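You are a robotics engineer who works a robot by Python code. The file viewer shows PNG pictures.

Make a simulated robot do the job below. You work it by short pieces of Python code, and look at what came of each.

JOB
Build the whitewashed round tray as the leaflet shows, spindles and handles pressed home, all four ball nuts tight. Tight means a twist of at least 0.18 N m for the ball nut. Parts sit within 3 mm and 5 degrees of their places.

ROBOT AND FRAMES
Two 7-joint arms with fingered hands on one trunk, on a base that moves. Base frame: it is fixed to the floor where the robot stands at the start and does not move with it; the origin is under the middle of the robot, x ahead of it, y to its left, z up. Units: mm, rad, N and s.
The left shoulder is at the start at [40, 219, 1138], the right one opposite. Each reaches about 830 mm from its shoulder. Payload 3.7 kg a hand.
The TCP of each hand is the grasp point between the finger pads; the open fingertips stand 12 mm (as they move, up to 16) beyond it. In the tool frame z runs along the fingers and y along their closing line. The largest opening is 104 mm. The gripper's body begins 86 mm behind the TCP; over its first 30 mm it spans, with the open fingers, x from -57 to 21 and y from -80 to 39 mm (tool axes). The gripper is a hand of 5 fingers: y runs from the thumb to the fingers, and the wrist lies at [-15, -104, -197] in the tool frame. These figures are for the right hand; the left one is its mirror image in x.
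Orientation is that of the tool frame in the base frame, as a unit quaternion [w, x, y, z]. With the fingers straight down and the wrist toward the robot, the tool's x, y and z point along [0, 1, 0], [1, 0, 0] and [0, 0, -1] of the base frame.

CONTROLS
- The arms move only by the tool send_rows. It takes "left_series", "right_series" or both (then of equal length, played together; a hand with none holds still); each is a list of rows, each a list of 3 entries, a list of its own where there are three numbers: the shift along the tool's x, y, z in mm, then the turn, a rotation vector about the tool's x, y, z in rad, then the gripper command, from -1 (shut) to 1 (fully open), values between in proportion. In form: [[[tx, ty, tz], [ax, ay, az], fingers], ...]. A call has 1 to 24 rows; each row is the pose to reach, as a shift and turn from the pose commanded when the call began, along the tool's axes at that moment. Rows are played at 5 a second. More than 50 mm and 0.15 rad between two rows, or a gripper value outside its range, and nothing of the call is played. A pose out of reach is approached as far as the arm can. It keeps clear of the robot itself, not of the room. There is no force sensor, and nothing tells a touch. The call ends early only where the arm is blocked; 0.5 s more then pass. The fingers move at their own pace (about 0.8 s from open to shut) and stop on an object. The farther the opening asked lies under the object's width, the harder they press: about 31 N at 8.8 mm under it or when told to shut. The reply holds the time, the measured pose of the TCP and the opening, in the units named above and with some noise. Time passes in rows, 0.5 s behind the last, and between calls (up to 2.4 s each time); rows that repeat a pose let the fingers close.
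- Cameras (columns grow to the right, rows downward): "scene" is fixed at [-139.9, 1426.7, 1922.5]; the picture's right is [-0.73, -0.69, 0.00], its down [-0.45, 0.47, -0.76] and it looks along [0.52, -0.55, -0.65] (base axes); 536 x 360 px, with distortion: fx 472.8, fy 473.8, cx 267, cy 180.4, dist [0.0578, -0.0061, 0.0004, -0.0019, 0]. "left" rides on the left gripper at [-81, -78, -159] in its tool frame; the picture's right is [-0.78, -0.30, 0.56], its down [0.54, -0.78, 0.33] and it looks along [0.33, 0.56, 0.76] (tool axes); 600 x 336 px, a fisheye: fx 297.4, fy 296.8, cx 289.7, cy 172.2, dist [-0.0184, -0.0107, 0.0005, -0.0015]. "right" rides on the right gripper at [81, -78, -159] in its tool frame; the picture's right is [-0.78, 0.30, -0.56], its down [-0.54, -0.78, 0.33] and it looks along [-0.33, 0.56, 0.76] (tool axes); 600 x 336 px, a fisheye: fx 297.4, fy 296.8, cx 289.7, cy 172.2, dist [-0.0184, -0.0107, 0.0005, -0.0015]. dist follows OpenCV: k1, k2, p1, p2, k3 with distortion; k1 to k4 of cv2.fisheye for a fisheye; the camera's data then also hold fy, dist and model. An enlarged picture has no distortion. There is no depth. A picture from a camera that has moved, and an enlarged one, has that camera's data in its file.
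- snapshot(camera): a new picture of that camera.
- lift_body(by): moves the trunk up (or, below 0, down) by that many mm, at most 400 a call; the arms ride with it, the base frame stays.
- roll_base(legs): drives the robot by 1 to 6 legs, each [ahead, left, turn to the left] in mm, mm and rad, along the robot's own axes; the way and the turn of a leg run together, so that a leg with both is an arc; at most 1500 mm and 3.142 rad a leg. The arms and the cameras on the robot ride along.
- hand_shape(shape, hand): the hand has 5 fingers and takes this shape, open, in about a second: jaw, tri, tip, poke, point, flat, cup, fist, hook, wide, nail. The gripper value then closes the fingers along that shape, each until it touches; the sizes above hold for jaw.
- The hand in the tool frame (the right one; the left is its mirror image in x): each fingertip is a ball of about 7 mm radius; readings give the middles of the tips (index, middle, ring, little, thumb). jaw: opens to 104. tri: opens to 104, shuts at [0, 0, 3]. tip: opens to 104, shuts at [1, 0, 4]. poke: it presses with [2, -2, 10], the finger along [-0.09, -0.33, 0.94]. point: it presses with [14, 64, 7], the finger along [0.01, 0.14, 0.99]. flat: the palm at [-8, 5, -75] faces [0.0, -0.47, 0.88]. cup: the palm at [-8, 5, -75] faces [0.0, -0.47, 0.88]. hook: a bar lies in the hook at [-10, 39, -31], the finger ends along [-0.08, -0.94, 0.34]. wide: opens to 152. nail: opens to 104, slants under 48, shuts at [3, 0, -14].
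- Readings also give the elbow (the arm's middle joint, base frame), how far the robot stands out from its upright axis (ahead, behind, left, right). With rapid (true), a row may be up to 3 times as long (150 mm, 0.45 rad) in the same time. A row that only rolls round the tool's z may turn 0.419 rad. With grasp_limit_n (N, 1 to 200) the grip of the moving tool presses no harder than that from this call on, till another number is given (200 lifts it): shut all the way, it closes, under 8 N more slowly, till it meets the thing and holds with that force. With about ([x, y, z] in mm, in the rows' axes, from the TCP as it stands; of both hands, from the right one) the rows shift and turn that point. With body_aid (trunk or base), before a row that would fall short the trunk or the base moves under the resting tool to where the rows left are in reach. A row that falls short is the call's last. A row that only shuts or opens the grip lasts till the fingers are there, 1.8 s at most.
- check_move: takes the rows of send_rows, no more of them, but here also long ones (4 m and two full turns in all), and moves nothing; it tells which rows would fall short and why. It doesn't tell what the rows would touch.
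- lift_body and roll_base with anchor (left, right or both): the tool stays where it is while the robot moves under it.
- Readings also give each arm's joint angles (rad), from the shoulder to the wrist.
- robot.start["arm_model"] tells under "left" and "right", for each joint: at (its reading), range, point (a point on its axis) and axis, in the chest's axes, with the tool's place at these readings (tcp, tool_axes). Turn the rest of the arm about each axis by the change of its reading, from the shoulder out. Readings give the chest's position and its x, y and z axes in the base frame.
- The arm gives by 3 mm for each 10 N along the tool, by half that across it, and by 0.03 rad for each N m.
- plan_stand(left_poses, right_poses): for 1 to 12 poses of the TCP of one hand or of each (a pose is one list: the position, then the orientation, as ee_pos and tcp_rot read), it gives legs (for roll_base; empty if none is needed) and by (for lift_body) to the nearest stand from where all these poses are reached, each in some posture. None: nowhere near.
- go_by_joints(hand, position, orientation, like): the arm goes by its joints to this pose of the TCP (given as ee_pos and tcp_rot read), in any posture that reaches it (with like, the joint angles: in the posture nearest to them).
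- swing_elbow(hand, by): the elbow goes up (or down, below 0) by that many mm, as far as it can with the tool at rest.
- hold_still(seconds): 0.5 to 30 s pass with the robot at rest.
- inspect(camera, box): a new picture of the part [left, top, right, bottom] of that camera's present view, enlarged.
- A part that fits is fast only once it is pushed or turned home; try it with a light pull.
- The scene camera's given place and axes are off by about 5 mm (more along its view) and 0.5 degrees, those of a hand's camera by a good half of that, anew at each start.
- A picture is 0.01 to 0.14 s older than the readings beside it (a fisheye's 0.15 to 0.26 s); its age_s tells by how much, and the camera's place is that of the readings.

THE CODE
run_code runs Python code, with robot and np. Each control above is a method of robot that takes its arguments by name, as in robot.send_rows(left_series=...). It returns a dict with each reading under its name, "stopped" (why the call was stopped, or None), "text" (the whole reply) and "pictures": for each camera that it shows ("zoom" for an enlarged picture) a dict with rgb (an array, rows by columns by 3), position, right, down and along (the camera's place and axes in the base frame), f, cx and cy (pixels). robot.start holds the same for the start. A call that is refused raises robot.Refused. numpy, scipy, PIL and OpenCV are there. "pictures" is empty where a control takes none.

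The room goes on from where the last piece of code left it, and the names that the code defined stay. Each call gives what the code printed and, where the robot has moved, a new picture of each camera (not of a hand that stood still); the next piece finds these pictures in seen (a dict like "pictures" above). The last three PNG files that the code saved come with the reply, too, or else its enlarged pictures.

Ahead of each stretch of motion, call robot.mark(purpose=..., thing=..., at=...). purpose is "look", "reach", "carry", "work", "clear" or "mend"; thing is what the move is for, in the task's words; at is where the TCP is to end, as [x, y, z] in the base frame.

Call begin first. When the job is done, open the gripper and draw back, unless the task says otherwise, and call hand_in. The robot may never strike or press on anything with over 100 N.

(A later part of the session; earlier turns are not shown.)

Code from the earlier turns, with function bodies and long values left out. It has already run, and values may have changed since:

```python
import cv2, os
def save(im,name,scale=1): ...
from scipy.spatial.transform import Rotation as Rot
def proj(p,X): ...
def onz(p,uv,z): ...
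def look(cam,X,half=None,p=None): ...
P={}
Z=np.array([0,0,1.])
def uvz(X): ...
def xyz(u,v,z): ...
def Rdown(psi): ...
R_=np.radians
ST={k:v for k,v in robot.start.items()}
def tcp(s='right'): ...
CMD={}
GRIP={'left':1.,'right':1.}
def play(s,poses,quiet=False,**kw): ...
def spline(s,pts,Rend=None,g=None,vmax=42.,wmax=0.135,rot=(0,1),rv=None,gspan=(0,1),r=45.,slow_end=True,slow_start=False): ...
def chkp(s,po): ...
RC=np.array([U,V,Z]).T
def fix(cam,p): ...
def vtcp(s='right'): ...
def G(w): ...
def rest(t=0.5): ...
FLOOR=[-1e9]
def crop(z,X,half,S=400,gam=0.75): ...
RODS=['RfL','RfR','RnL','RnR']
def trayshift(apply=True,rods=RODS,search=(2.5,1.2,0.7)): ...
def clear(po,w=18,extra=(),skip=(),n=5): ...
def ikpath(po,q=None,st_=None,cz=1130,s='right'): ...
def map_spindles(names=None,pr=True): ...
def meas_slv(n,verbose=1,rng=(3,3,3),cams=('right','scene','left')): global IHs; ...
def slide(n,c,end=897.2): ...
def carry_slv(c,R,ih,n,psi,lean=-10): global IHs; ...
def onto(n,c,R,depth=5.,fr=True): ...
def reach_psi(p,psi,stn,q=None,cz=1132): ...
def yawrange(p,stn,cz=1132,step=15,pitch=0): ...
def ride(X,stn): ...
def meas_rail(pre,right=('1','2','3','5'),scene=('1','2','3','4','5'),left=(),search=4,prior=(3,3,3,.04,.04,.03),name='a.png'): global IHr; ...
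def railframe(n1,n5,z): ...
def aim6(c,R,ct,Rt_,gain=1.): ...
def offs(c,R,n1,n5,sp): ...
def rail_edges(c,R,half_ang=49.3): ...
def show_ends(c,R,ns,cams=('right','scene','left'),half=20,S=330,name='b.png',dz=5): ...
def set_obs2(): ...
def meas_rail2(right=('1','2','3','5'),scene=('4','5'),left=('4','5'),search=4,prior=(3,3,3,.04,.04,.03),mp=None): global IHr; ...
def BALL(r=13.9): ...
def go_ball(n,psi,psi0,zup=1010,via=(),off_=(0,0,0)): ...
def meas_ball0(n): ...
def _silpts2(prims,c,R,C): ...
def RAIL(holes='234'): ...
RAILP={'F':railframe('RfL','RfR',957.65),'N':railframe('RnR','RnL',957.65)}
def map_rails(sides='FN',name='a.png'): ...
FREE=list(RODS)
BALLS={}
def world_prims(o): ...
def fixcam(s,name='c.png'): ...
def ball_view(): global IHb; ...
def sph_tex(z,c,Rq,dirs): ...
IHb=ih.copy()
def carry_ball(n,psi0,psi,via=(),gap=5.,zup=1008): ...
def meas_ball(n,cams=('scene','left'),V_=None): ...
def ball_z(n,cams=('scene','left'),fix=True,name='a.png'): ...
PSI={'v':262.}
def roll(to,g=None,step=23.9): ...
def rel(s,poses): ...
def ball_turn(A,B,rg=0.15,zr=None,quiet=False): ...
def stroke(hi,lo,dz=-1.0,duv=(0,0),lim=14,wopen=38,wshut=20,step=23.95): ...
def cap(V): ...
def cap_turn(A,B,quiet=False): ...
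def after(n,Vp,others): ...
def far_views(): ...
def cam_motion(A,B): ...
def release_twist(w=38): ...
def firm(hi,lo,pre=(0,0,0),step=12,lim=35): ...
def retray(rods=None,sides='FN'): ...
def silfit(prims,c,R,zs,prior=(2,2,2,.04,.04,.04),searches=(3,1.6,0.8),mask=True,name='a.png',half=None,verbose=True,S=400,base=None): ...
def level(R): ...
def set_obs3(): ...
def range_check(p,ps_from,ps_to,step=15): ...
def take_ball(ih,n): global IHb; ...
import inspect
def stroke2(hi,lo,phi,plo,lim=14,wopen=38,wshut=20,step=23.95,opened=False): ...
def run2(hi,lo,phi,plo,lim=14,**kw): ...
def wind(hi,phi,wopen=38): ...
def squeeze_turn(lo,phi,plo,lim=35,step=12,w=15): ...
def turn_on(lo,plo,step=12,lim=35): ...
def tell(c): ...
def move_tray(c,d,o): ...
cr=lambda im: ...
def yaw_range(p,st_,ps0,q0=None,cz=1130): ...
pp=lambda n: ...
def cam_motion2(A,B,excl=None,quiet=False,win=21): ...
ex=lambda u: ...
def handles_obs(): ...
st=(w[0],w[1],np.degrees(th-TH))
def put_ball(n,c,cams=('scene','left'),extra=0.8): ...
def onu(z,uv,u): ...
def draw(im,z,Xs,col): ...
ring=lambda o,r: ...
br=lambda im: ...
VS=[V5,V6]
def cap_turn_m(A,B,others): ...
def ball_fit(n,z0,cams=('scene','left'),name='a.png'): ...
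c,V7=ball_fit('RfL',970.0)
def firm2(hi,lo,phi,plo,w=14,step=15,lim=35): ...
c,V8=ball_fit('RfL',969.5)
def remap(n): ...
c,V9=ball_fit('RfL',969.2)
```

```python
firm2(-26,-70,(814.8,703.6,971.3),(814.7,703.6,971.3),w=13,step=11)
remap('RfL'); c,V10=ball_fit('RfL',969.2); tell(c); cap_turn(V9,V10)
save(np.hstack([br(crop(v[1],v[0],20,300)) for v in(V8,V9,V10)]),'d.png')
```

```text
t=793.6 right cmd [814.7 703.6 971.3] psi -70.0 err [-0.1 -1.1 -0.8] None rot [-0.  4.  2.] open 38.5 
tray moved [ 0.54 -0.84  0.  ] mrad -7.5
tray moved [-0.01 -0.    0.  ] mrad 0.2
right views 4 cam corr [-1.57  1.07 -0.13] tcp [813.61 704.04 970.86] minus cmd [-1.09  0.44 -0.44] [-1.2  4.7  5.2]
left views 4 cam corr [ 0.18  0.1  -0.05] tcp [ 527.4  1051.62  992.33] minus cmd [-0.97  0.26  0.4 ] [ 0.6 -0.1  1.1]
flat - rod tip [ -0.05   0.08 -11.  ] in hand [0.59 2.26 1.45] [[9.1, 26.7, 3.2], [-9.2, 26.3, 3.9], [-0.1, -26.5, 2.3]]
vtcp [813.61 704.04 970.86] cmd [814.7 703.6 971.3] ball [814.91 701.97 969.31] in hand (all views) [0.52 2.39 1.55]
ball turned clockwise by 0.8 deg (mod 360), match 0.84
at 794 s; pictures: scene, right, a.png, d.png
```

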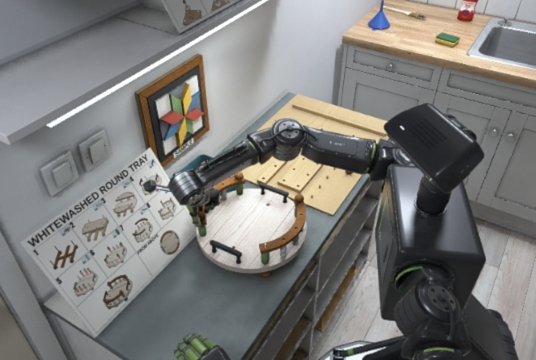

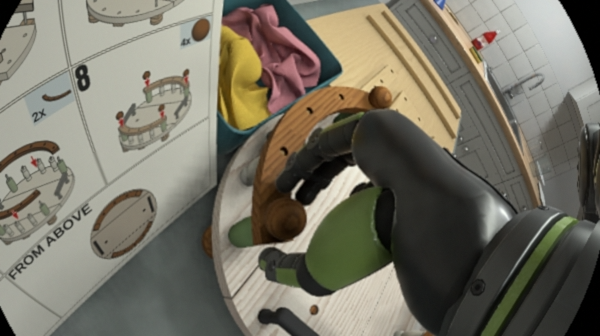

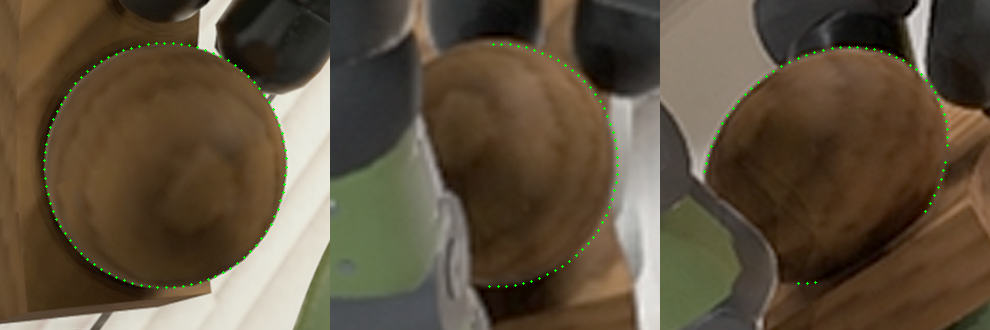

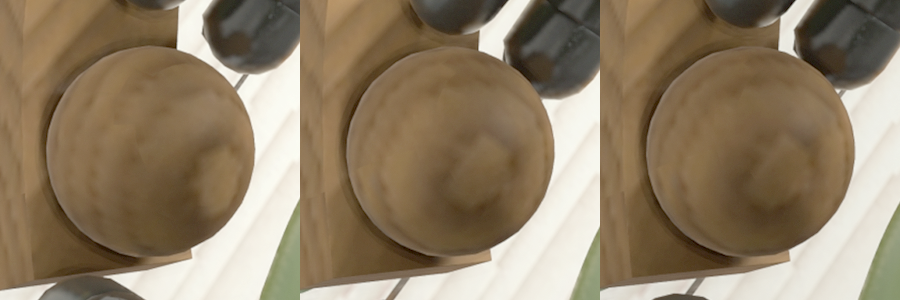

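```python
def firm3(hi,lo,phi,plo,w=13,step=7.5,lim=200):
    po=stroke2(hi,lo,phi,plo,wshut=w,step=step,opened=True); k=[i for i,q in enumerate(po) if q[2]==G(w)][0]
    po=po[:k+1]+[po[k]]+po[k+1:]+[po[-1],(po[-1][0],po[-1][1],G(38))]
    play('right',po,grasp_limit_n=lim); PSI['v']=lo; rest()
def aim(cb,psi,ih,err):
    """command that puts the ball cb at ih in the hand"""
    return uvz(cb-Rdown(R_(psi))@np.array(ih,float))-np.array(err)
err=(-1.1,0.43,-0.35); ih=(0.0,1.2,1.7)
firm3(-25,-70,aim(c,-25,ih,err),aim(c,-70,ih,err))
remap('RfL'); c,V11=ball_fit('RfL',969.2); tell(c); cap_turn(V10,V11)
save(np.hstack([br(crop(v[1],v[0],20,300)) for v in(V9,V10,V11)]),'d.png')
```

```text
t=798.3 right cmd [815.6 702.7 971.4] psi -70.0 err [-1.8 -0.7  0.2] None rot [ 0. -2.  2.] open 38.4 
tray moved [ 0.39 -0.67  0.  ] mrad -6.0
tray moved [ 0. -0.  0.] mrad -0.0
right views 4 cam corr [-0.51  0.12 -0.24] tcp [814.2  702.88 971.1 ] minus cmd [-1.4   0.21 -0.26] [-1.3  2.   4.4]
left views 4 cam corr [0.29 0.17 0.06] tcp [ 527.45 1051.71  992.41] minus cmd [-0.93  0.34  0.48] [0.7 0.1 1.1]
flat - rod tip [ -0.15   0.21 -10.95] in hand [0.86 2.42 1.7 ] [[9.1, 26.7, 3.2], [-9.2, 26.3, 3.9], [-0.8, -26.9, 2.6]]
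vtcp [814.2  702.88 971.1 ] cmd [815.6  702.67 971.36] ball [815.84 700.81 969.36] in hand (all views) [0.83 2.5  1.74]
ball turned clockwise by 3.8 deg (mod 360), match 0.97
at 799 s; pictures: scene, a.png, d.png
```

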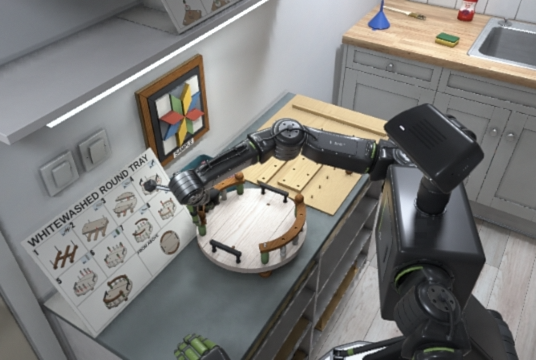

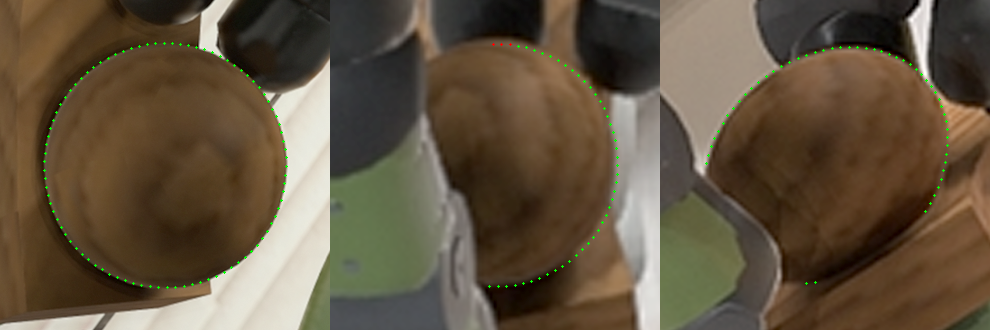

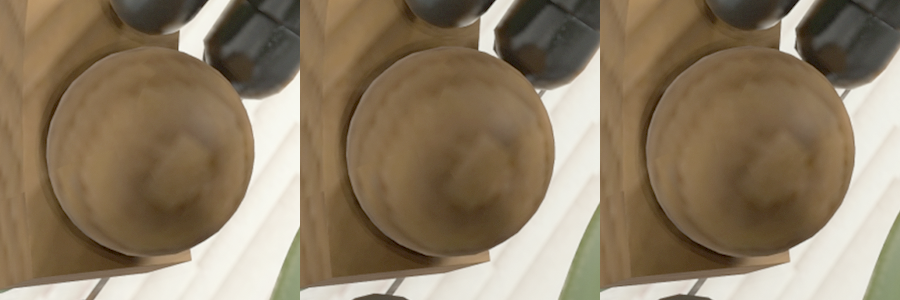

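```python
p0,R0=CMD['right']; A=xyz(*aim(c,-70,(0.3,2.0,1.9),(-1.4,0.21,-0.26)))
def shot(tag):
    fixcam('right',None); p=vtcp()[0]; Vq=ball_view(); print(tag,'tcp',uvz(p).round(2),'minus cmd',uvz(p-CMD['right'][0]).round(2),'reading',uvz(tcp()[0]-CMD['right'][0]).round(1),'ball in hand',IHb.round(2),np.array(ST['right_fingertips'])[[0,1,4]].tolist(),ST['right_opening'])
    return look('left',c,half=22)['rgb'],far_views()
play('right',[(A,R0,G(38)),(A,R0,G(13)),(A,R0,G(13))],grasp_limit_n=200,quiet=True); a=shot('gripped')
play('right',[(A-d*Z,R0,G(13)) for d in(2,4,6)],quiet=True); b=shot('pressed')
play('right',[(A-2*Z,R0,G(13)),(A,R0,G(13)),(A,R0,G(38))],quiet=True); rest(); d=shot('open')
cam_motion(a[1],b[1]); cam_motion(d[1],a[1])
save(np.hstack([br(x[0][120:480,100:500]) for x in(a,b,d)]),'a.png')
```

```text
right views 4 cam corr [-1.11  1.16 -0.18] tcp [815.04 702.52 970.59] minus cmd [-1.23  0.14 -0.93] [-3.3  1.6  5.5]
gripped tcp [815.04 702.52 970.59] minus cmd [-1.23  0.14 -0.93] reading [-0.2 -1.6 -1. ] ball in hand [0.39 1.41 0.77] [[10.3, 15.7, 3.7], [-10.1, 17.4, 4.2], [-0.1, -16.3, 2.1]] 18.8
right views 4 cam corr [-0.96  0.42  0.08] tcp [815.45 702.57 969.48] minus cmd [-0.83  0.19  3.96] [-3.4 -3.1  6.1]
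pressed tcp [815.45 702.57 969.48] minus cmd [-0.83  0.19  3.96] reading [-0.3 -0.9  3.2] ball in hand [ 0.08  1.18 -0.47] [[8.8, 15.6, 4.1], [-9.8, 16.7, 4.7], [-0.1, -16.3, 2.1]] 19.1
right views 4 cam corr [-1.11  0.38 -0.57] tcp [815.36 703.32 971.69] minus cmd [-0.91  0.94  0.17] [-1.4  3.5  5. ]
open tcp [815.36 703.32 971.69] minus cmd [-0.91  0.94  0.17] reading [0.3 0.3 0.3] ball in hand [-0.13  2.25  1.81] [[9.3, 26.2, 3.6], [-9.3, 25.8, 3.9], [0.5, -27.5, 2.5]] 38.2
hand moved mm [ 0.16  0.03 -1.67] mrad [-0.17 -5.12  0.64] sd [0.01 0.01 0.02 0.03 0.08 0.02] n 620 -> twist about -0.02 N m
hand moved mm [-0.49 -1.73 -2.6 ] mrad [-2.52 -0.87  0.11] sd [0.02 0.01 0.03 0.05 0.15 0.04] n 579 -> twist about -0.00 N m
at 803 s; pictures: scene, a.png
```

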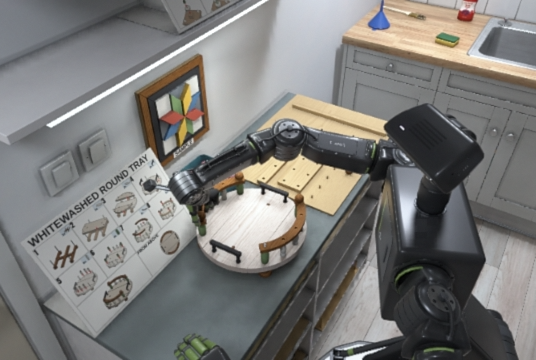

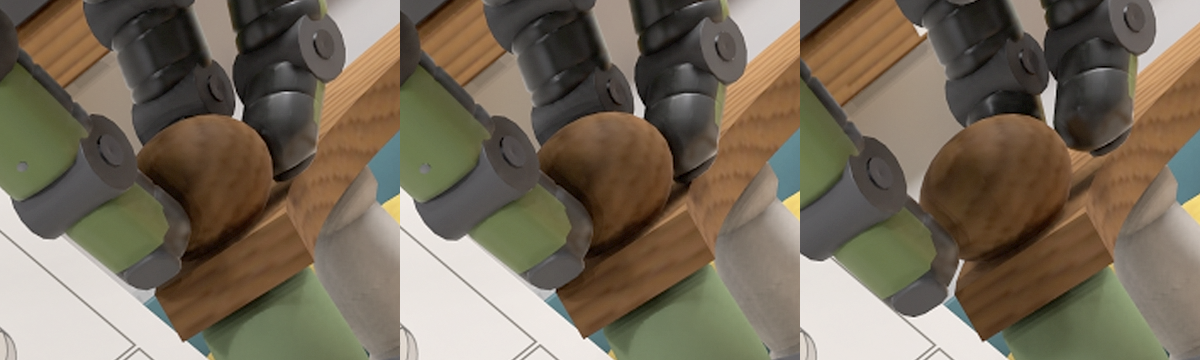

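```python
save(np.hstack([cv2.resize(br(x[0][230:350,330:450]),None,fx=4,fy=4,interpolation=cv2.INTER_CUBIC) for x in(a,b,d)]),'a.png')
cR,RR=RAILP['F']; o=cR+RR@np.array([-104.3,0,0])
for nm,t in[('index',(8.8,15.6,4.1)),('middle',(-9.8,16.7,4.7)),('thumb',(-0.1,-16.3,2.1))]:
    X=xyz(815.45,702.57,969.48)+R0@np.array(t); print(nm,uvz(X).round(1),'radius from arc centre',np.linalg.norm((X-o)[:2]).round(1),'(rail 131.9..158.1) angle',np.degrees(np.arctan2((X-o)@RR[:,1],(X-o)@RR[:,0])).round(1))
print(uvz(cR))
```

```text
index [829.1 690.9 965.4] radius from arc centre 148.2 (rail 131.9..158.1) angle 37.6
middle [812.  683.5 964.8] radius from arc centre 130.4 (rail 131.9..158.1) angle 39.9
thumb [809.8 717.9 967.4] radius from arc centre 154.0 (rail 131.9..158.1) angle 50.0
[818.91 600.07 957.65]
at 803 s; pictures: a.png
```

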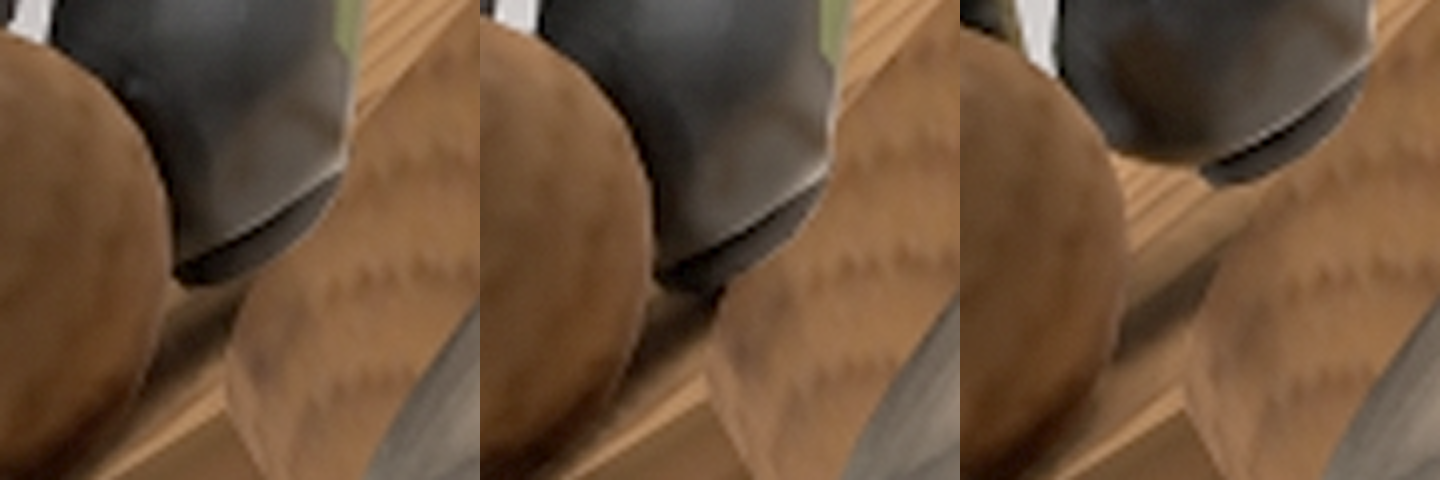

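```python
fixcam('left',None); zl=look('left',c,half=22)
ga,gb=[cv2.cvtColor(x[0],cv2.COLOR_RGB2GRAY) for x in(a,b)]
pts=np.array([[[416,268]],[[395,285]],[[400,240]],[[410,200]],[[255,385]],[[270,350]],[[215,270]],[[330,380]],[[300,420]]],np.float32)
q,ok,e=cv2.calcOpticalFlowPyrLK(ga,gb,pts,None,winSize=(21,21),maxLevel=2)
for nm,X in[('index',xyz(829.1,690.9,965.4)),('middle',xyz(812,683.5,964.8)),('thumb',xyz(809.8,717.9,967.4))]:
    print(nm,proj(zl,X).round(),'1 mm down =',(proj(zl,X-Z)-proj(zl,X)).round(2),'foot point',proj(zl,np.r_[X[:2],957.65]).round())
print(np.c_[pts[:,0],(q-pts)[:,0]].round(2))
ims=[]
for x in(a,b):
    im=cv2.resize(br(x[0][200:380,280:460]),None,fx=4,fy=4,interpolation=cv2.INTER_CUBIC)
    for X in[xyz(829.1,690.9,0),xyz(812,683.5,0)]:
        for h,col in[(957.65,(255,0,0)),(959.65,(0,255,0)),(961.65,(0,255,255))]:
            u=(proj(zl,np.r_[X[:2],h])+0.5-[280,200])*4; cv2.circle(im,(int(u[0]),int(u[1])),3,col,-1)
    ims.append(im)
save(np.hstack(ims),'a.png')
```

```text
left views 4 cam corr [0.43 0.02 0.1 ] tcp [ 527.55 1051.67  992.27] minus cmd [-0.82  0.31  0.34] [0.4 0.4 0.7]
index [299. 310.] 1 mm down = [2.31 4.01] foot point [317. 341.]
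middle [383. 268.] 1 mm down = [2.36 4.17] foot point [400. 297.]
thumb [250. 362.] 1 mm down = [2.43 4.14] foot point [274. 402.]
[[416.   268.     0.31   1.93]
 [395.   285.     0.52   1.5 ]
 [400.   240.    -0.77   3.41]
 [410.   200.     1.17   1.78]
 [255.   385.     4.4   -0.58]
 [270.   350.     2.54   0.54]
 [215.   270.     2.12   1.13]
 [330.   380.    -0.8   -1.98]
 [300.   420.    -3.78  -0.98]]
at 803 s; pictures: a.png
```

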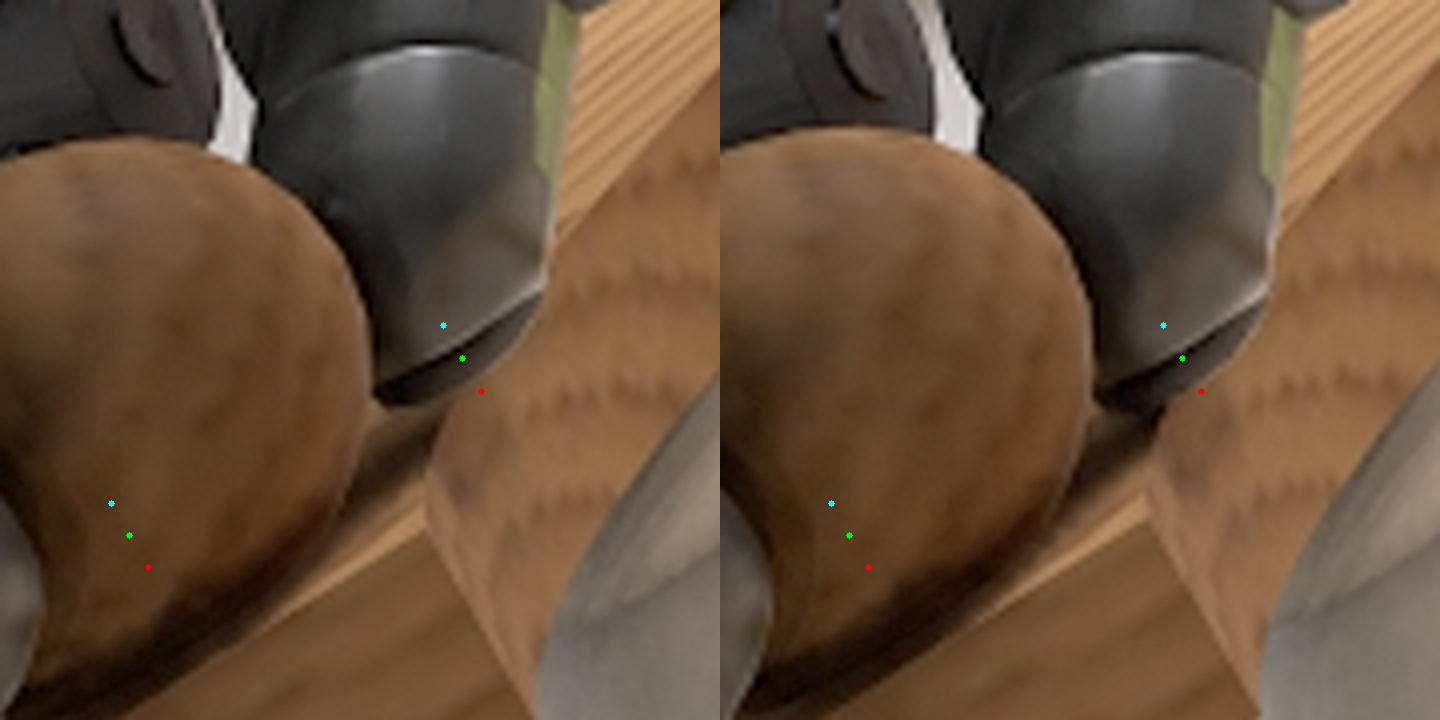

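```python
remap('RfL'); c,V12=ball_fit('RfL',969.2,name=None); tell(c)
A=xyz(*aim(c,-70,(0.3,2.0,3.4),(-1.0,0.6,0.1)))
play('right',[(A,R0,G(38)),(A,R0,G(13)),(A,R0,G(13))],grasp_limit_n=200,quiet=True); a=shot('gripped')
play('right',[(A-d*Z,R0,G(13)) for d in(2.5,5,7)],quiet=True); b=shot('pressed')
play('right',[(A-2*Z,R0,G(13)),(A,R0,G(38))],quiet=True); rest(); d=shot('open')
cam_motion(a[1],b[1])
save(np.hstack([cv2.resize(br(x[0][180:420,220:460]),None,fx=2,fy=2,interpolation=cv2.INTER_CUBIC) for x in(a,b,d)]),'a.png')
```

```text
tray moved [-0.01  0.    0.  ] mrad 0.1
tray moved [-0.  0.  0.] mrad 0.0
right views 4 cam corr [-1.13  0.4  -0.56] tcp [815.34 703.34 971.7 ] minus cmd [-0.93  0.96  0.18] [-1.4  3.5  5.1]
left views 4 cam corr [0.38 0.03 0.12] tcp [ 527.5  1051.69  992.28] minus cmd [-0.88  0.33  0.36] [0.4 0.4 0.8]
flat - rod tip [ -0.17   0.07 -11.06] in hand [-0.3   2.39  2.11] [[9.3, 26.2, 3.6], [-9.3, 25.8, 3.9], [0.5, -27.5, 2.5]]
vtcp [815.34 703.34 971.7 ] cmd [816.28 702.38 971.52] ball [815.8  700.69 969.25] in hand (all views) [-0.48  2.65  2.45]
right views 4 cam corr [-0.37  1.16 -0.53] tcp [814.27 703.91 972.7 ] minus cmd [-1.57  2.04  0.15] [-3.2  3.2  7.1]
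gripped tcp [814.27 703.91 972.7 ] minus cmd [-1.57  2.04  0.15] reading [-1.9  0.   0.4] ball in hand [0.53 2.86 2.91] [[9.6, 18.2, 3.5], [-10.0, 16.5, 3.3], [1.5, -14.9, 1.4]] 19.3
right views 4 cam corr [-1.55  0.95  0.21] tcp [813.56 702.39 972.11] minus cmd [-2.28  0.52  6.56] [-2.5 -1.4  0.4]
pressed tcp [813.56 702.39 972.11] minus cmd [-2.28  0.52  6.56] reading [-1.5 -0.5  5.9] ball in hand [1.79 1.67 2.21] [[9.9, 16.4, 3.1], [-8.2, 15.7, 3.3], [1.4, -17.0, 1.4]] 20.2
right views 4 cam corr [-0.95 -0.6  -0.59] tcp [814.02 702.7  972.74] minus cmd [-1.82  0.83  0.19] [-1.1  2.4  4.1]
open tcp [814.02 702.7  972.74] minus cmd [-1.82  0.83  0.19] reading [-0.9  1.2  1.6] ball in hand [1.17 2.25 3.19] [[9.0, 26.2, 4.5], [-7.5, 25.5, 3.0], [-0.8, -27.0, 3.2]] 39.9
hand moved mm [-1.06 -2.65 -1.08] mrad [ 0.19 -3.98 -6.34] sd [0.02 0.01 0.03 0.05 0.14 0.04] n 538 -> twist about 0.21 N m
at 808 s; pictures: scene, a.png
```

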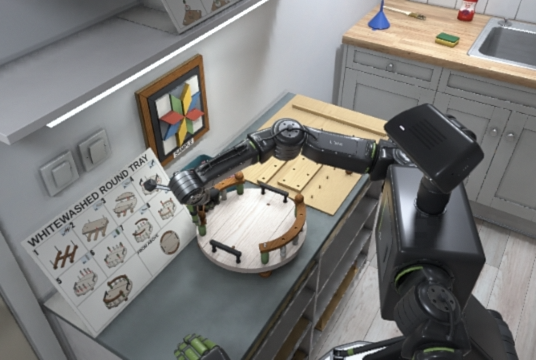

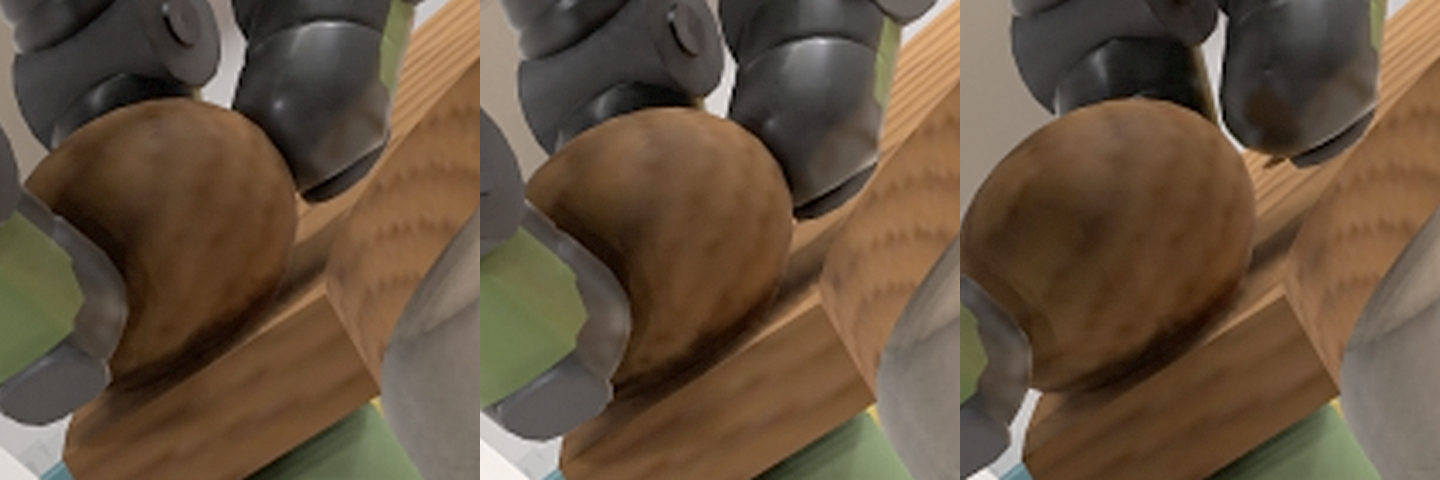

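```python
remap('RfL')
z=fix('scene',robot.inspect(camera='scene',box=[170,150,350,290])['pictures']['zoom'])
for uv in[(458,50),(440,73),(421,98),(401,123)]: print(uvz(onz(z,np.array(uv,float),849.3)).round())
zs=[look('scene',P['B2'])]; FLOOR[0]=-1e9
cb,_=silfit(BALL(13.85),P['B2'],RC,zs,prior=(3,3,0.05,1e-4,1e-4,1e-4),mask=False,name='a.png',searches=(3,1.5,0.7),verbose=2); print(uvz(cb),uvz(P['B2']))
print(yaw_range(pp('RnL'),st,100),yaw_range(np.r_[P['B2'][:2],865],st,90))
p0=CMD['right'][0]; tgt=P['B2'].copy(); tgt[2]=864.9; psi=100
po=spline('right',[np.r_[p0[:2],1016],xyz(660,330,1012),np.r_[tgt[:2],960],tgt],rv=R_(psi+70)*Z,r=50,slow_start=True,rot=(0.04,0.85),g=G(42),gspan=(0.3,0.7))
po[-1]=(po[-1][0],Rdown(R_(psi)),po[-1][2]); print(len(po)); clear(po[2:],w=42,n=8); ikpath(po); chkp('right',po)
```

```text
tray moved [0.01 0.01 0.  ] mrad 0.1
tray moved [-0.  0.  0.] mrad -0.0
[636. 179. 849.]
[636. 236. 849.]
[635. 295. 849.]
[635. 353. 849.]
fit [584.67 170.22 861.55] tilt(u,v) mrad [-0.  0.] x-axis deg 0.00 sd [0.22 0.29 0.05] [0. 0. 0.]
   scene {'b': (42, -0.0)}
[584.67 170.22 861.55] [584.71 170.73 861.55]
[-70, 270] [-30, 190]
28
closest: [((2, 25), ('thumb', 'counter')), ((3, 25), ('index', 'counter')), ((25, 0), ('thumb', 'ballRfL')), ((37, 0), ('thumb', 'RfL')), ((39, 0), ('index', 'ballRfL')), ((40, 25), ('mid', 'counter'))]
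ik: worst err 0 least margin (0.08, 5, 1)
28 rows: every row is in reach
at 808 s; pictures: scene, a.png
```

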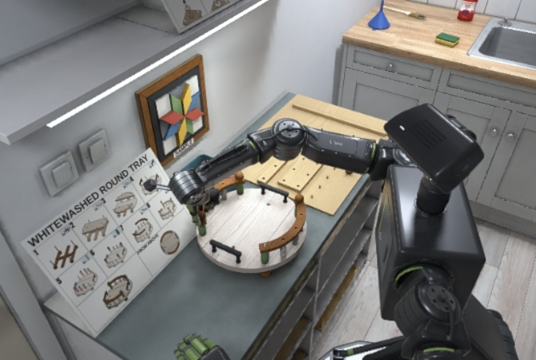

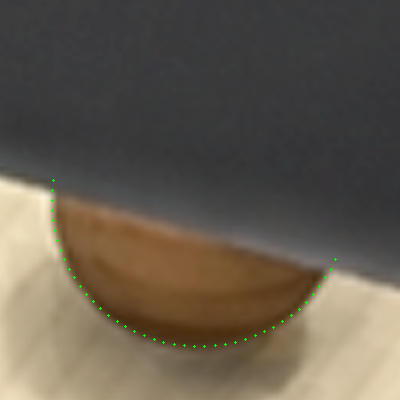

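```python
robot.mark(purpose='reach',thing='ball nut',at=[float(x) for x in tgt])
play('right',po); PSI['v']=psi; rest()
c,ih=meas_ball0('B2')
```

```text
t=812.0 right cmd [ 699.9  425.1 1013. ] psi 21.1 err [-1.  -0.6 -0.4] None rot [ 0. -3. -3.] open 40.5 
t=815.8 right cmd [584.7 170.7 864.9] psi 100.0 err [-0.5  0.1 -0.3] None rot [ 4. -4. -2.] open 42.3 
fit [583.81 170.4  861.5 ] tilt(u,v) mrad [0. 0.] x-axis deg 0.00 sd [0.11 0.13 0.1 ] [0. 0. 0.]
   right {'b': (90, -0.01)}
in hand [ 0.52 -0.19  4.1 ] tips [[8.8, 27.8, 4.9], [-8.4, 26.1, 3.9], [-0.1, -29.6, 3.5]]
at 816 s; pictures: scene, right, a.png
```

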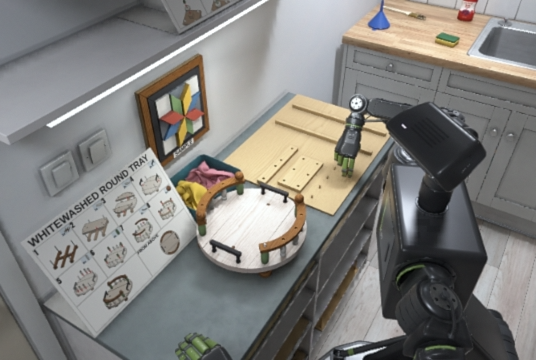

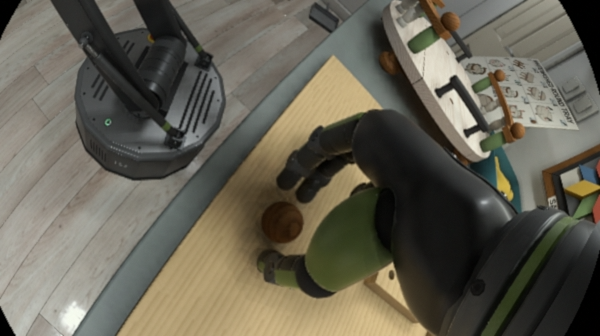

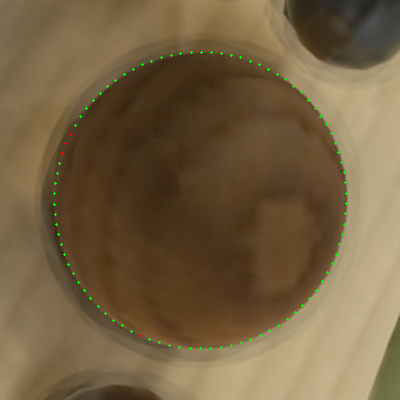

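```python
src=inspect.getsource(take_ball).replace('G(21)','G(18.5)'); exec(src)
V0,V2,x=take_ball(ih,'RnL')
psi=215; p0=CMD['right'][0]; Rp=Rdown(R_(psi)); pt=P['RnL']+(12.3+4)*Z-Rp@IHb
po=spline('right',[xyz(590,260,1005),xyz(640,480,1022),np.r_[pt[:2],1018],pt],rv=R_(psi-100)*Z,r=45,rot=(0.15,0.9))
po[-1]=(po[-1][0],Rp,po[-1][2]); print(len(po)); clear(po[1:],w=28,extra=[(IHb,13,'ball')],n=6); ikpath(po); chkp('right',po)
```

```text
t=818.4 right cmd [584.7 170.6 864.1] psi 100.0 err [-0.5  0.3  1.5] None rot [ 4. -4. -2.] open 22.2 
t=819.5 right cmd [584.7 170.6 890.1] psi 100.0 err [-1.  -0.7 -0.3] None rot [ 4. -4. -2.] open 22.2 
lifted [0.52 1.49 2.87] [[7.7, 17.6, 4.0], [-8.8, 18.4, 3.5], [-0.5, -19.3, 2.4]]
ball in hand: tilt mrad [23. -3.] turn about tool z deg -0.4 match 0.75
20
closest: [((0, 18), ('ball', 'RnL')), ((12, 18), ('ball', 'railN0')), ((14, 18), ('index', 'RnL')), ((15, 18), ('thumb', 'RnL')), ((18, 18), ('index', 'railN0')), ((22, 18), ('thumb', 'railN0'))]
ik: worst err 0 least margin (0.05, 5, 17)
20 rows: every row is in reach
at 820 s; pictures: scene, right, d.png
```

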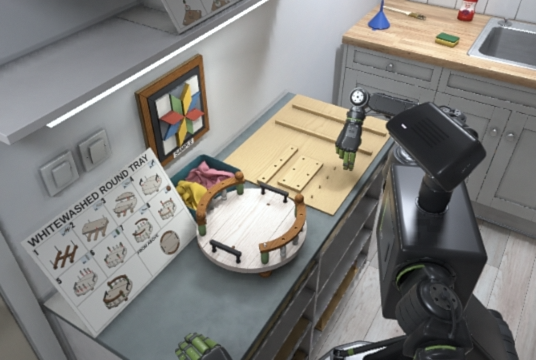

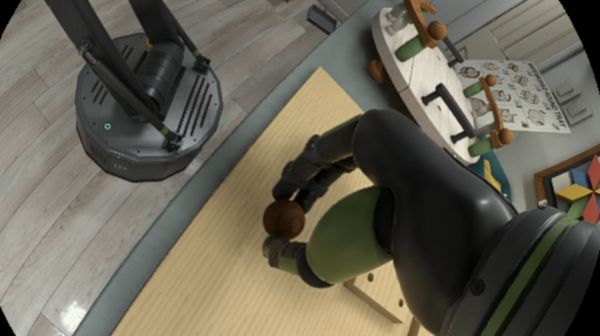

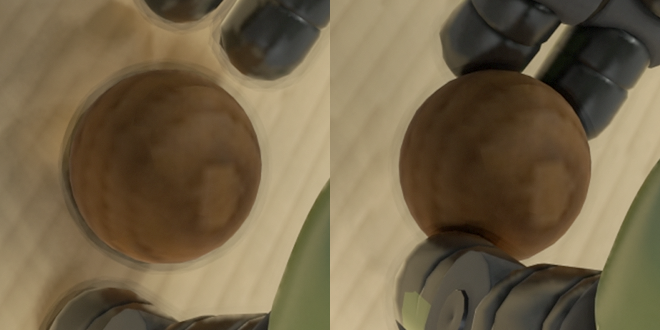

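```python
psi=205; Rp=Rdown(R_(psi)); pt=P['RnL']+(12.3+4)*Z-Rp@IHb
po=spline('right',[xyz(590,260,1005),xyz(640,480,1022),np.r_[pt[:2],1018],pt],rv=R_(psi-100)*Z,r=45,rot=(0.15,0.9))
po[-1]=(po[-1][0],Rp,po[-1][2]); clear(po[1:],w=28,extra=[(IHb,13,'ball')],n=3); assert chkp('right',po)
play('right',po); PSI['v']=psi; rest()
c,V3=meas_ball('RnL',V_=V2); tell(c)
print(robot.check_move(right_series=rel('right',[(CMD['right'][0]-10*Z,Rdown(R_(x)),0.) for x in list(range(205,-72,-12))]))['text'][:200])
```

```text
closest: [((0, 17), ('ball', 'RnL')), ((12, 17), ('ball', 'railN0')), ((14, 17), ('index', 'RnL'))]
19 rows: every row is in reach
t=824.9 right cmd [608.8 695.7 987.2] psi -155.0 err [-1.1  0.1  0.9] None rot [ 2. -1. -5.] open 22.4 
right views 4 cam corr [ 0.1  -0.26 -0.03] tcp [608.65 696.3  987.9 ] minus cmd [-0.18  0.61  0.7 ] [ 1.4  1.9 -7.2]
left views 3 cam corr [-0.13  0.16  0.16] tcp [ 527.09 1051.4   992.48] minus cmd [-1.28  0.04  0.56] [0.8 0.4 2.1]
in hand [0.19 1.65 3.61] hand cam: flat - rod tip [-0.47  0.86  3.97]
ball in hand: tilt mrad [-43. -20.] turn about tool z deg -0.9 match 0.79
fit [608.16 694.94 985.73] tilt(u,v) mrad [-0.  0.] x-axis deg 0.00 sd [0.11 0.1  0.1 ] [0. 0. 0.]
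   right {'b': (66, -0.06)}
   scene {'b': (49, -0.05)}
   left {'b': (47, -0.1)}
all views: flat - rod tip [0.46 0.35 5.4 ]
vtcp [608.65 696.3  987.9 ] cmd [608.83 695.69 987.2 ] ball [608.16 694.94 985.73] in hand (all views) [1.03 1.01 2.17]
every row is in reach
right fingertips at the last pose, as now bent (base frame): [[468.0, 796.0, 973.0], [453.0, 787.0, 974.0], [427.0, 796.0, 1042.0], [417.0, 792.0, 1048.0], [442.0, 823.0, 974.0]]
at 825 s; pictures: scene, right, c.png, a.png, b.png
```

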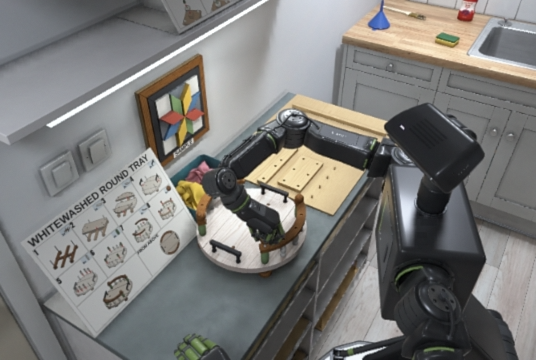

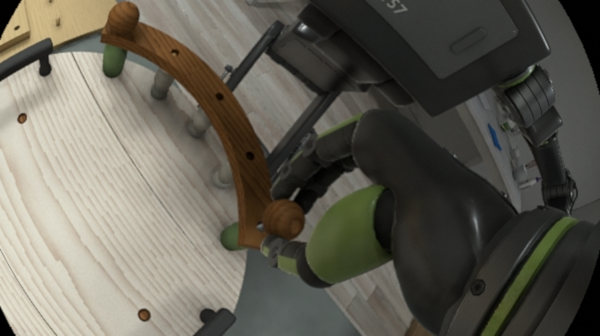

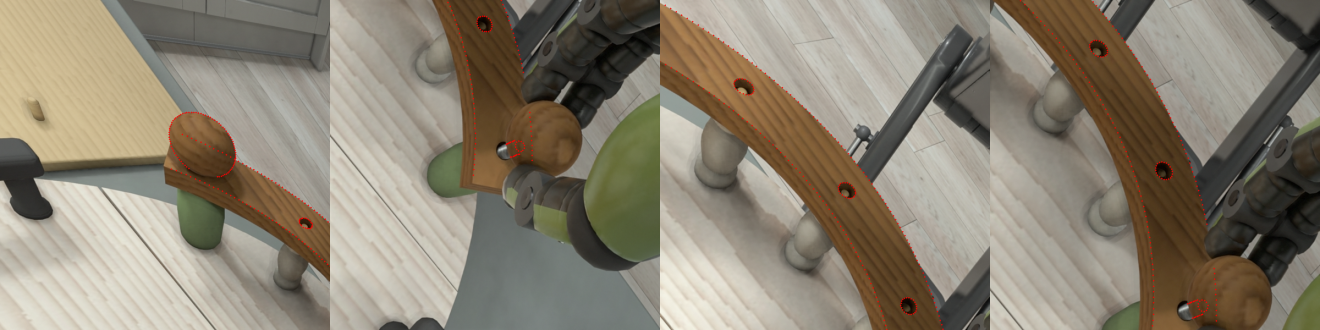

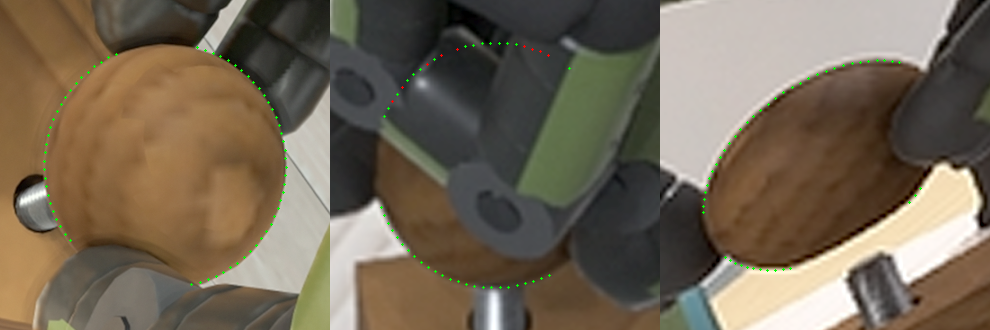

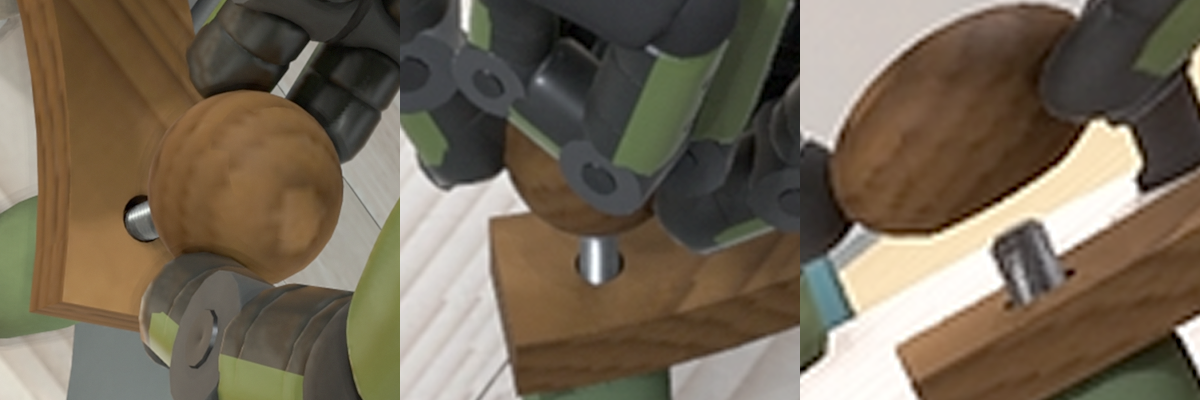

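```python
c,V4=put_ball('RnL',c); tell(c)
```

```text
t=826.5 right cmd [608.4 695.4 978.6] psi -155.0 err [-0.7 -0.1  0.9] None rot [ 2. -1. -5.] open 22.4 
right views 4 cam corr [ 0.7  -0.3  -0.47] tcp [608.51 695.86 979.14] minus cmd [0.09 0.49 0.54] [ 0.9  0.9 -6.4]
left views 3 cam corr [0.35 0.49 0.13] tcp [ 527.59 1051.46  992.45] minus cmd [-0.78  0.09  0.52] [0.8 0.4 0.9]
flat - rod tip [ 0.53 -0.08 -3.26] in hand [1.34 0.46 1.56] [[8.5, 17.3, 3.5], [-9.0, 16.4, 3.5], [1.1, -17.6, 2.8]]
Traceback (most recent call last):
  File "code306", line 1, in <module>
    c,V4=put_ball('RnL',c); tell(c)
         ~~~~~~~~^^^^^^^^^
  File "code285", line 5, in put_ball
    assert dz<-1.8 and abs(IHb[2]-ih0[2])<1.6
           ^^^^^^^^^^^^^^^^^^^^^^^^^^^^^^^^^^
AssertionError
at 827 s; pictures: scene, right, a.png
```

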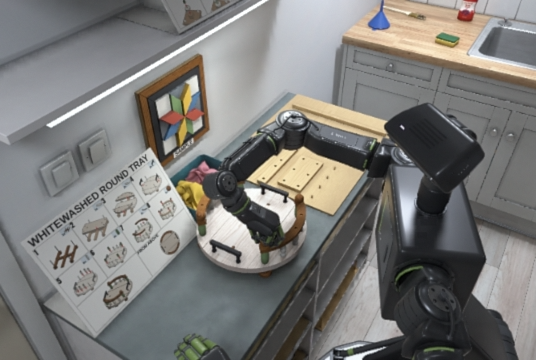

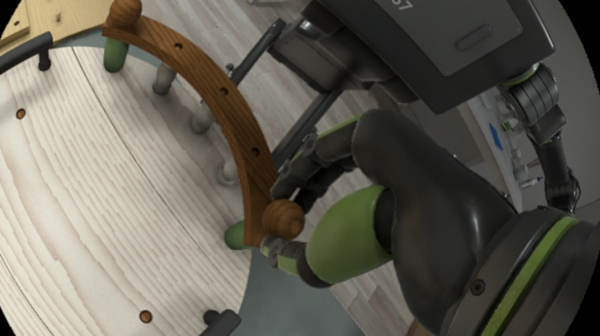

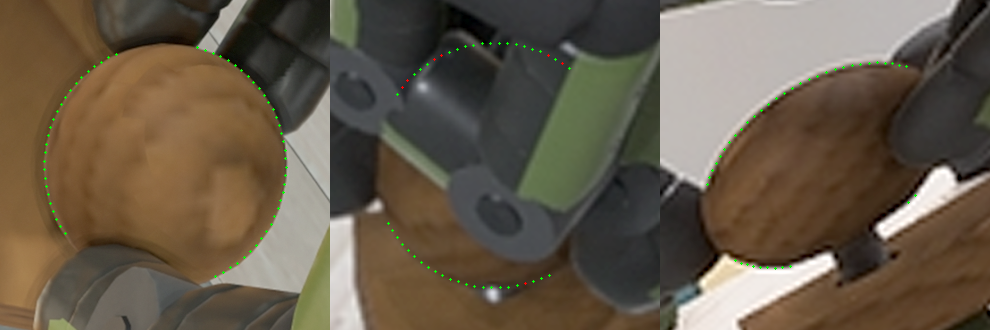

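```python
p0,R0=CMD['right']; g=GRIP['right']; D=-3.26+6.6+0.8; lat=xyz(-0.25,0.05,0)
play('right',[(p0+lat-D*f*Z,R0,g) for f in(0.45,0.8,1.0)]); rest()
c,V4=ball_z('RnL'); tell(c)
```

```text
t=827.8 right cmd [608.2 695.4 974.5] psi -155.0 err [0.3 0.4 0.9] None rot [ 2. -1. -5.] open 22.2 
right views 4 cam corr [ 0.08 -0.45 -0.35] tcp [608.28 695.98 975.36] minus cmd [0.12 0.56 0.9 ] [ 1.1  0.3 -6.6]
left views 3 cam corr [ 0.05  0.51 -0.1 ] tcp [ 527.6  1051.56  992.44] minus cmd [-0.78  0.2   0.52] [0.8 0.4 1.1]
flat - rod tip [ 0.31 -0.29 -7.11] in hand [1.54 0.65 1.83] [[8.2, 16.8, 2.6], [-8.9, 16.3, 2.8], [1.1, -17.6, 2.8]]
vtcp [608.28 695.98 975.36] cmd [608.17 695.42 974.46] ball [608.01 694.29 973.22] in hand (all views) [1.42 0.95 2.14]
at 828 s; pictures: scene, right, a.png
```

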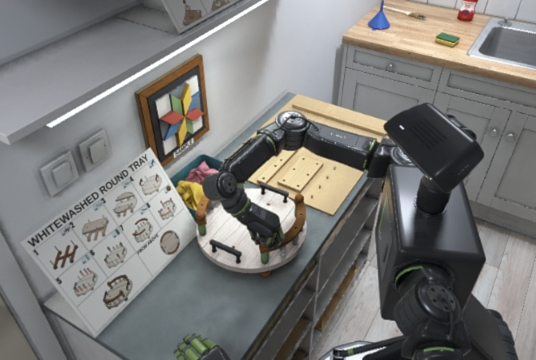

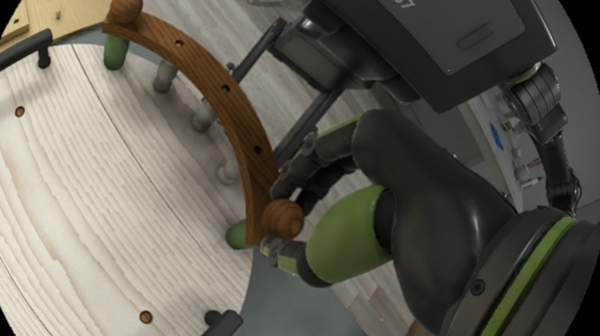

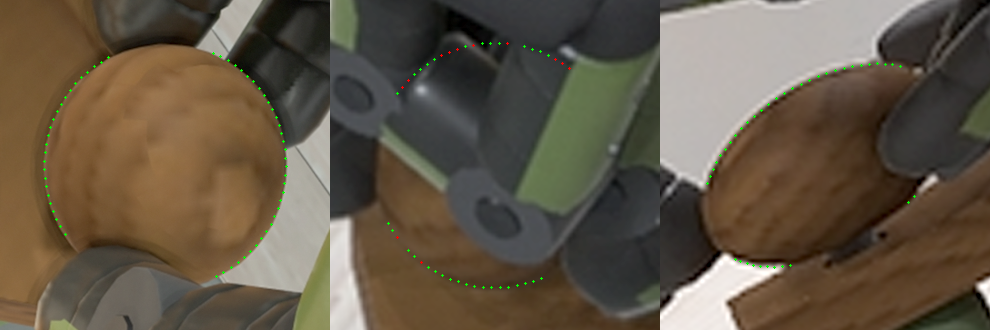

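```python
robot.mark(purpose='work',thing='ball nut',at=[float(x) for x in CMD['right'][0]])
p0,R0=CMD['right']; g=GRIP['right']; m=11; cb=c.copy(); e0=uvz(vtcp()[0]-p0); ih0=np.array([1.42,0.95,2.14]); po=[]
for k in range(1,m+1):
    f=k/m; ps=205-263*f; ih=ih0+(np.array([0.6,0.7,2.4])-ih0)*min(1,2*f); e=e0+(np.array([-0.6,0.8,1.1])-e0)*f
    po.append((xyz(*aim(cb-0.73*f*Z,ps,ih,e)),R0@Rot.from_rotvec([0,0,R_(263*f)]).as_matrix(),g))
print(np.array([uvz(q[0]) for q in po]).round(1)[[0,2,5,8,10]])
try: play('right',po,grasp_limit_n=16); PSI['v']=-58; rest()
except robot.Refused as e:
    print(e); turn_on(-58,uvz(po[-1][0]),step=23.95,lim=16)
c,V5=ball_fit('RnL',972.6); tell(c); cap_turn(V4,V5); print(ST["right joints allow a turn about the tool's z of"])
save(np.hstack([br(crop(v[1],v[0],20,300)) for v in(V4,V5)]),'d.png')
```

```text
[[608.8 695.  974.4]
 [609.3 693.7 974.3]
 [608.5 692.7 974.2]
 [607.7 693.1 974. ]
 [607.7 693.8 973.8]]
t=831.2 right cmd [607.7 693.8 973.8] psi -58.0 err [-1.8  1.1  0.5] None rot [ 4. -1.  0.] open 20.6 
right views 3 cam corr [ 0.75 -1.7  -0.49] tcp [606.54 694.41 973.89] minus cmd [-1.18  0.64  0.11] [ 1.7  0.8 -0.3]
left views 5 cam corr [ 0.06  0.44 -0.06] tcp [ 527.28 1051.59  992.36] minus cmd [-1.1   0.23  0.44] [0.8 0.5 1.6]
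flat - rod tip [ 0.56 -0.45 -8.61] in hand [1.77 0.71 1.57] [[9.7, 16.5, 4.7], [-8.4, 16.9, 4.4], [0.8, -18.8, 2.1]]
vtcp [606.54 694.41 973.89] cmd [607.73 693.77 973.79] ball [608.26 694.14 971.72] in hand (all views) [1.31 1.14 2.17]
ball turned clockwise by 257.4 deg (mod 360), match 0.80
[0.698, -5.76]
at 832 s; pictures: scene, right, a.png, d.png
```

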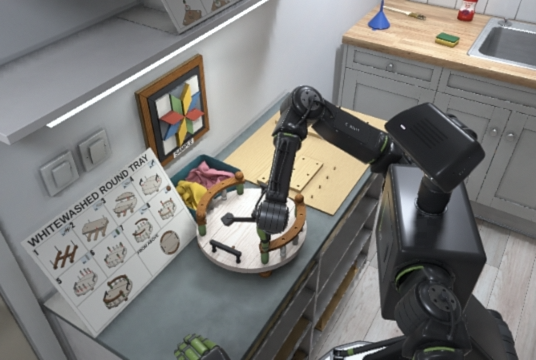

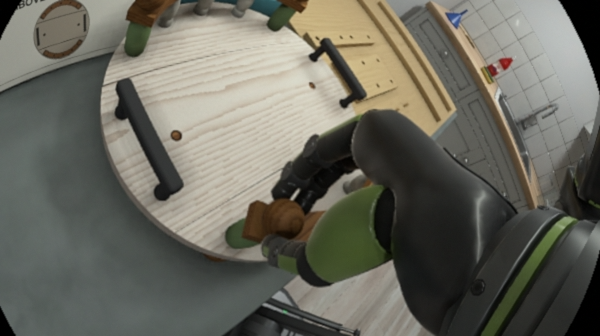

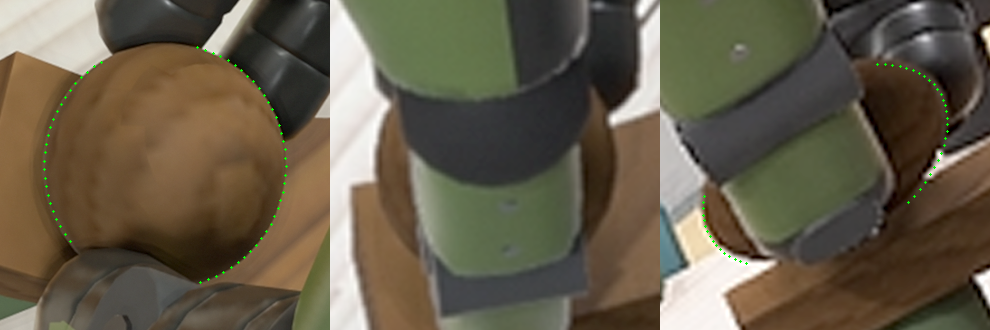

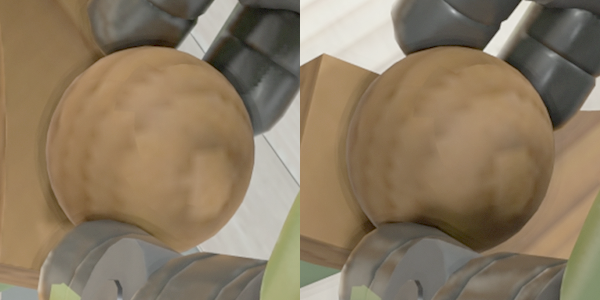

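```python
def nstroke(cz,hi=205,lo=-58,lim=16,w=18.5,dz=0.73):
    cb=xyz(608.15,694.2,cz)
    run2(hi,lo,aim(cb,hi,(0.5,0.6,3.0),(0.12,0.56,0.55)),aim(cb-dz*Z,lo,(0.5,0.6,3.0),(-1.18,0.64,0.3)),lim=lim,wshut=w)
nstroke(972.0)
c,V6=ball_fit('RnL',971.3); tell(c); cap_turn(V5,V6); retray()
```

```text
t=839.6 right cmd [608.6 693.8 974. ] psi -58.0 err [-1.8  0.4  0.1] None rot [-1. -6.  4.] open 22.1 
right views 3 cam corr [ 0.56 -0.44 -0.79] tcp [607.89 695.21 973.52] minus cmd [-0.7   1.4  -0.45] [-3.5 -4.   4.4]
left views 5 cam corr [0.27 0.25 0.29] tcp [ 527.3  1051.73  992.45] minus cmd [-1.08  0.37  0.52] [0.7 0.1 1.2]
flat - rod tip [ 0.62 -0.16 -8.92] in hand [0.03 0.8  2.08] [[7.9, 16.7, 3.0], [-9.0, 16.5, 4.0], [0.3, -17.8, 3.5]]
vtcp [607.89 695.21 973.52] cmd [608.59 693.8  973.97] ball [608.31 694.43 971.41] in hand (all views) [-0.06  0.88  2.12]
ball turned clockwise by 259.9 deg (mod 360), match 0.74
tray moved [ 0.27 -0.01  0.01] mrad -1.5
at 840 s; pictures: scene, a.png
```

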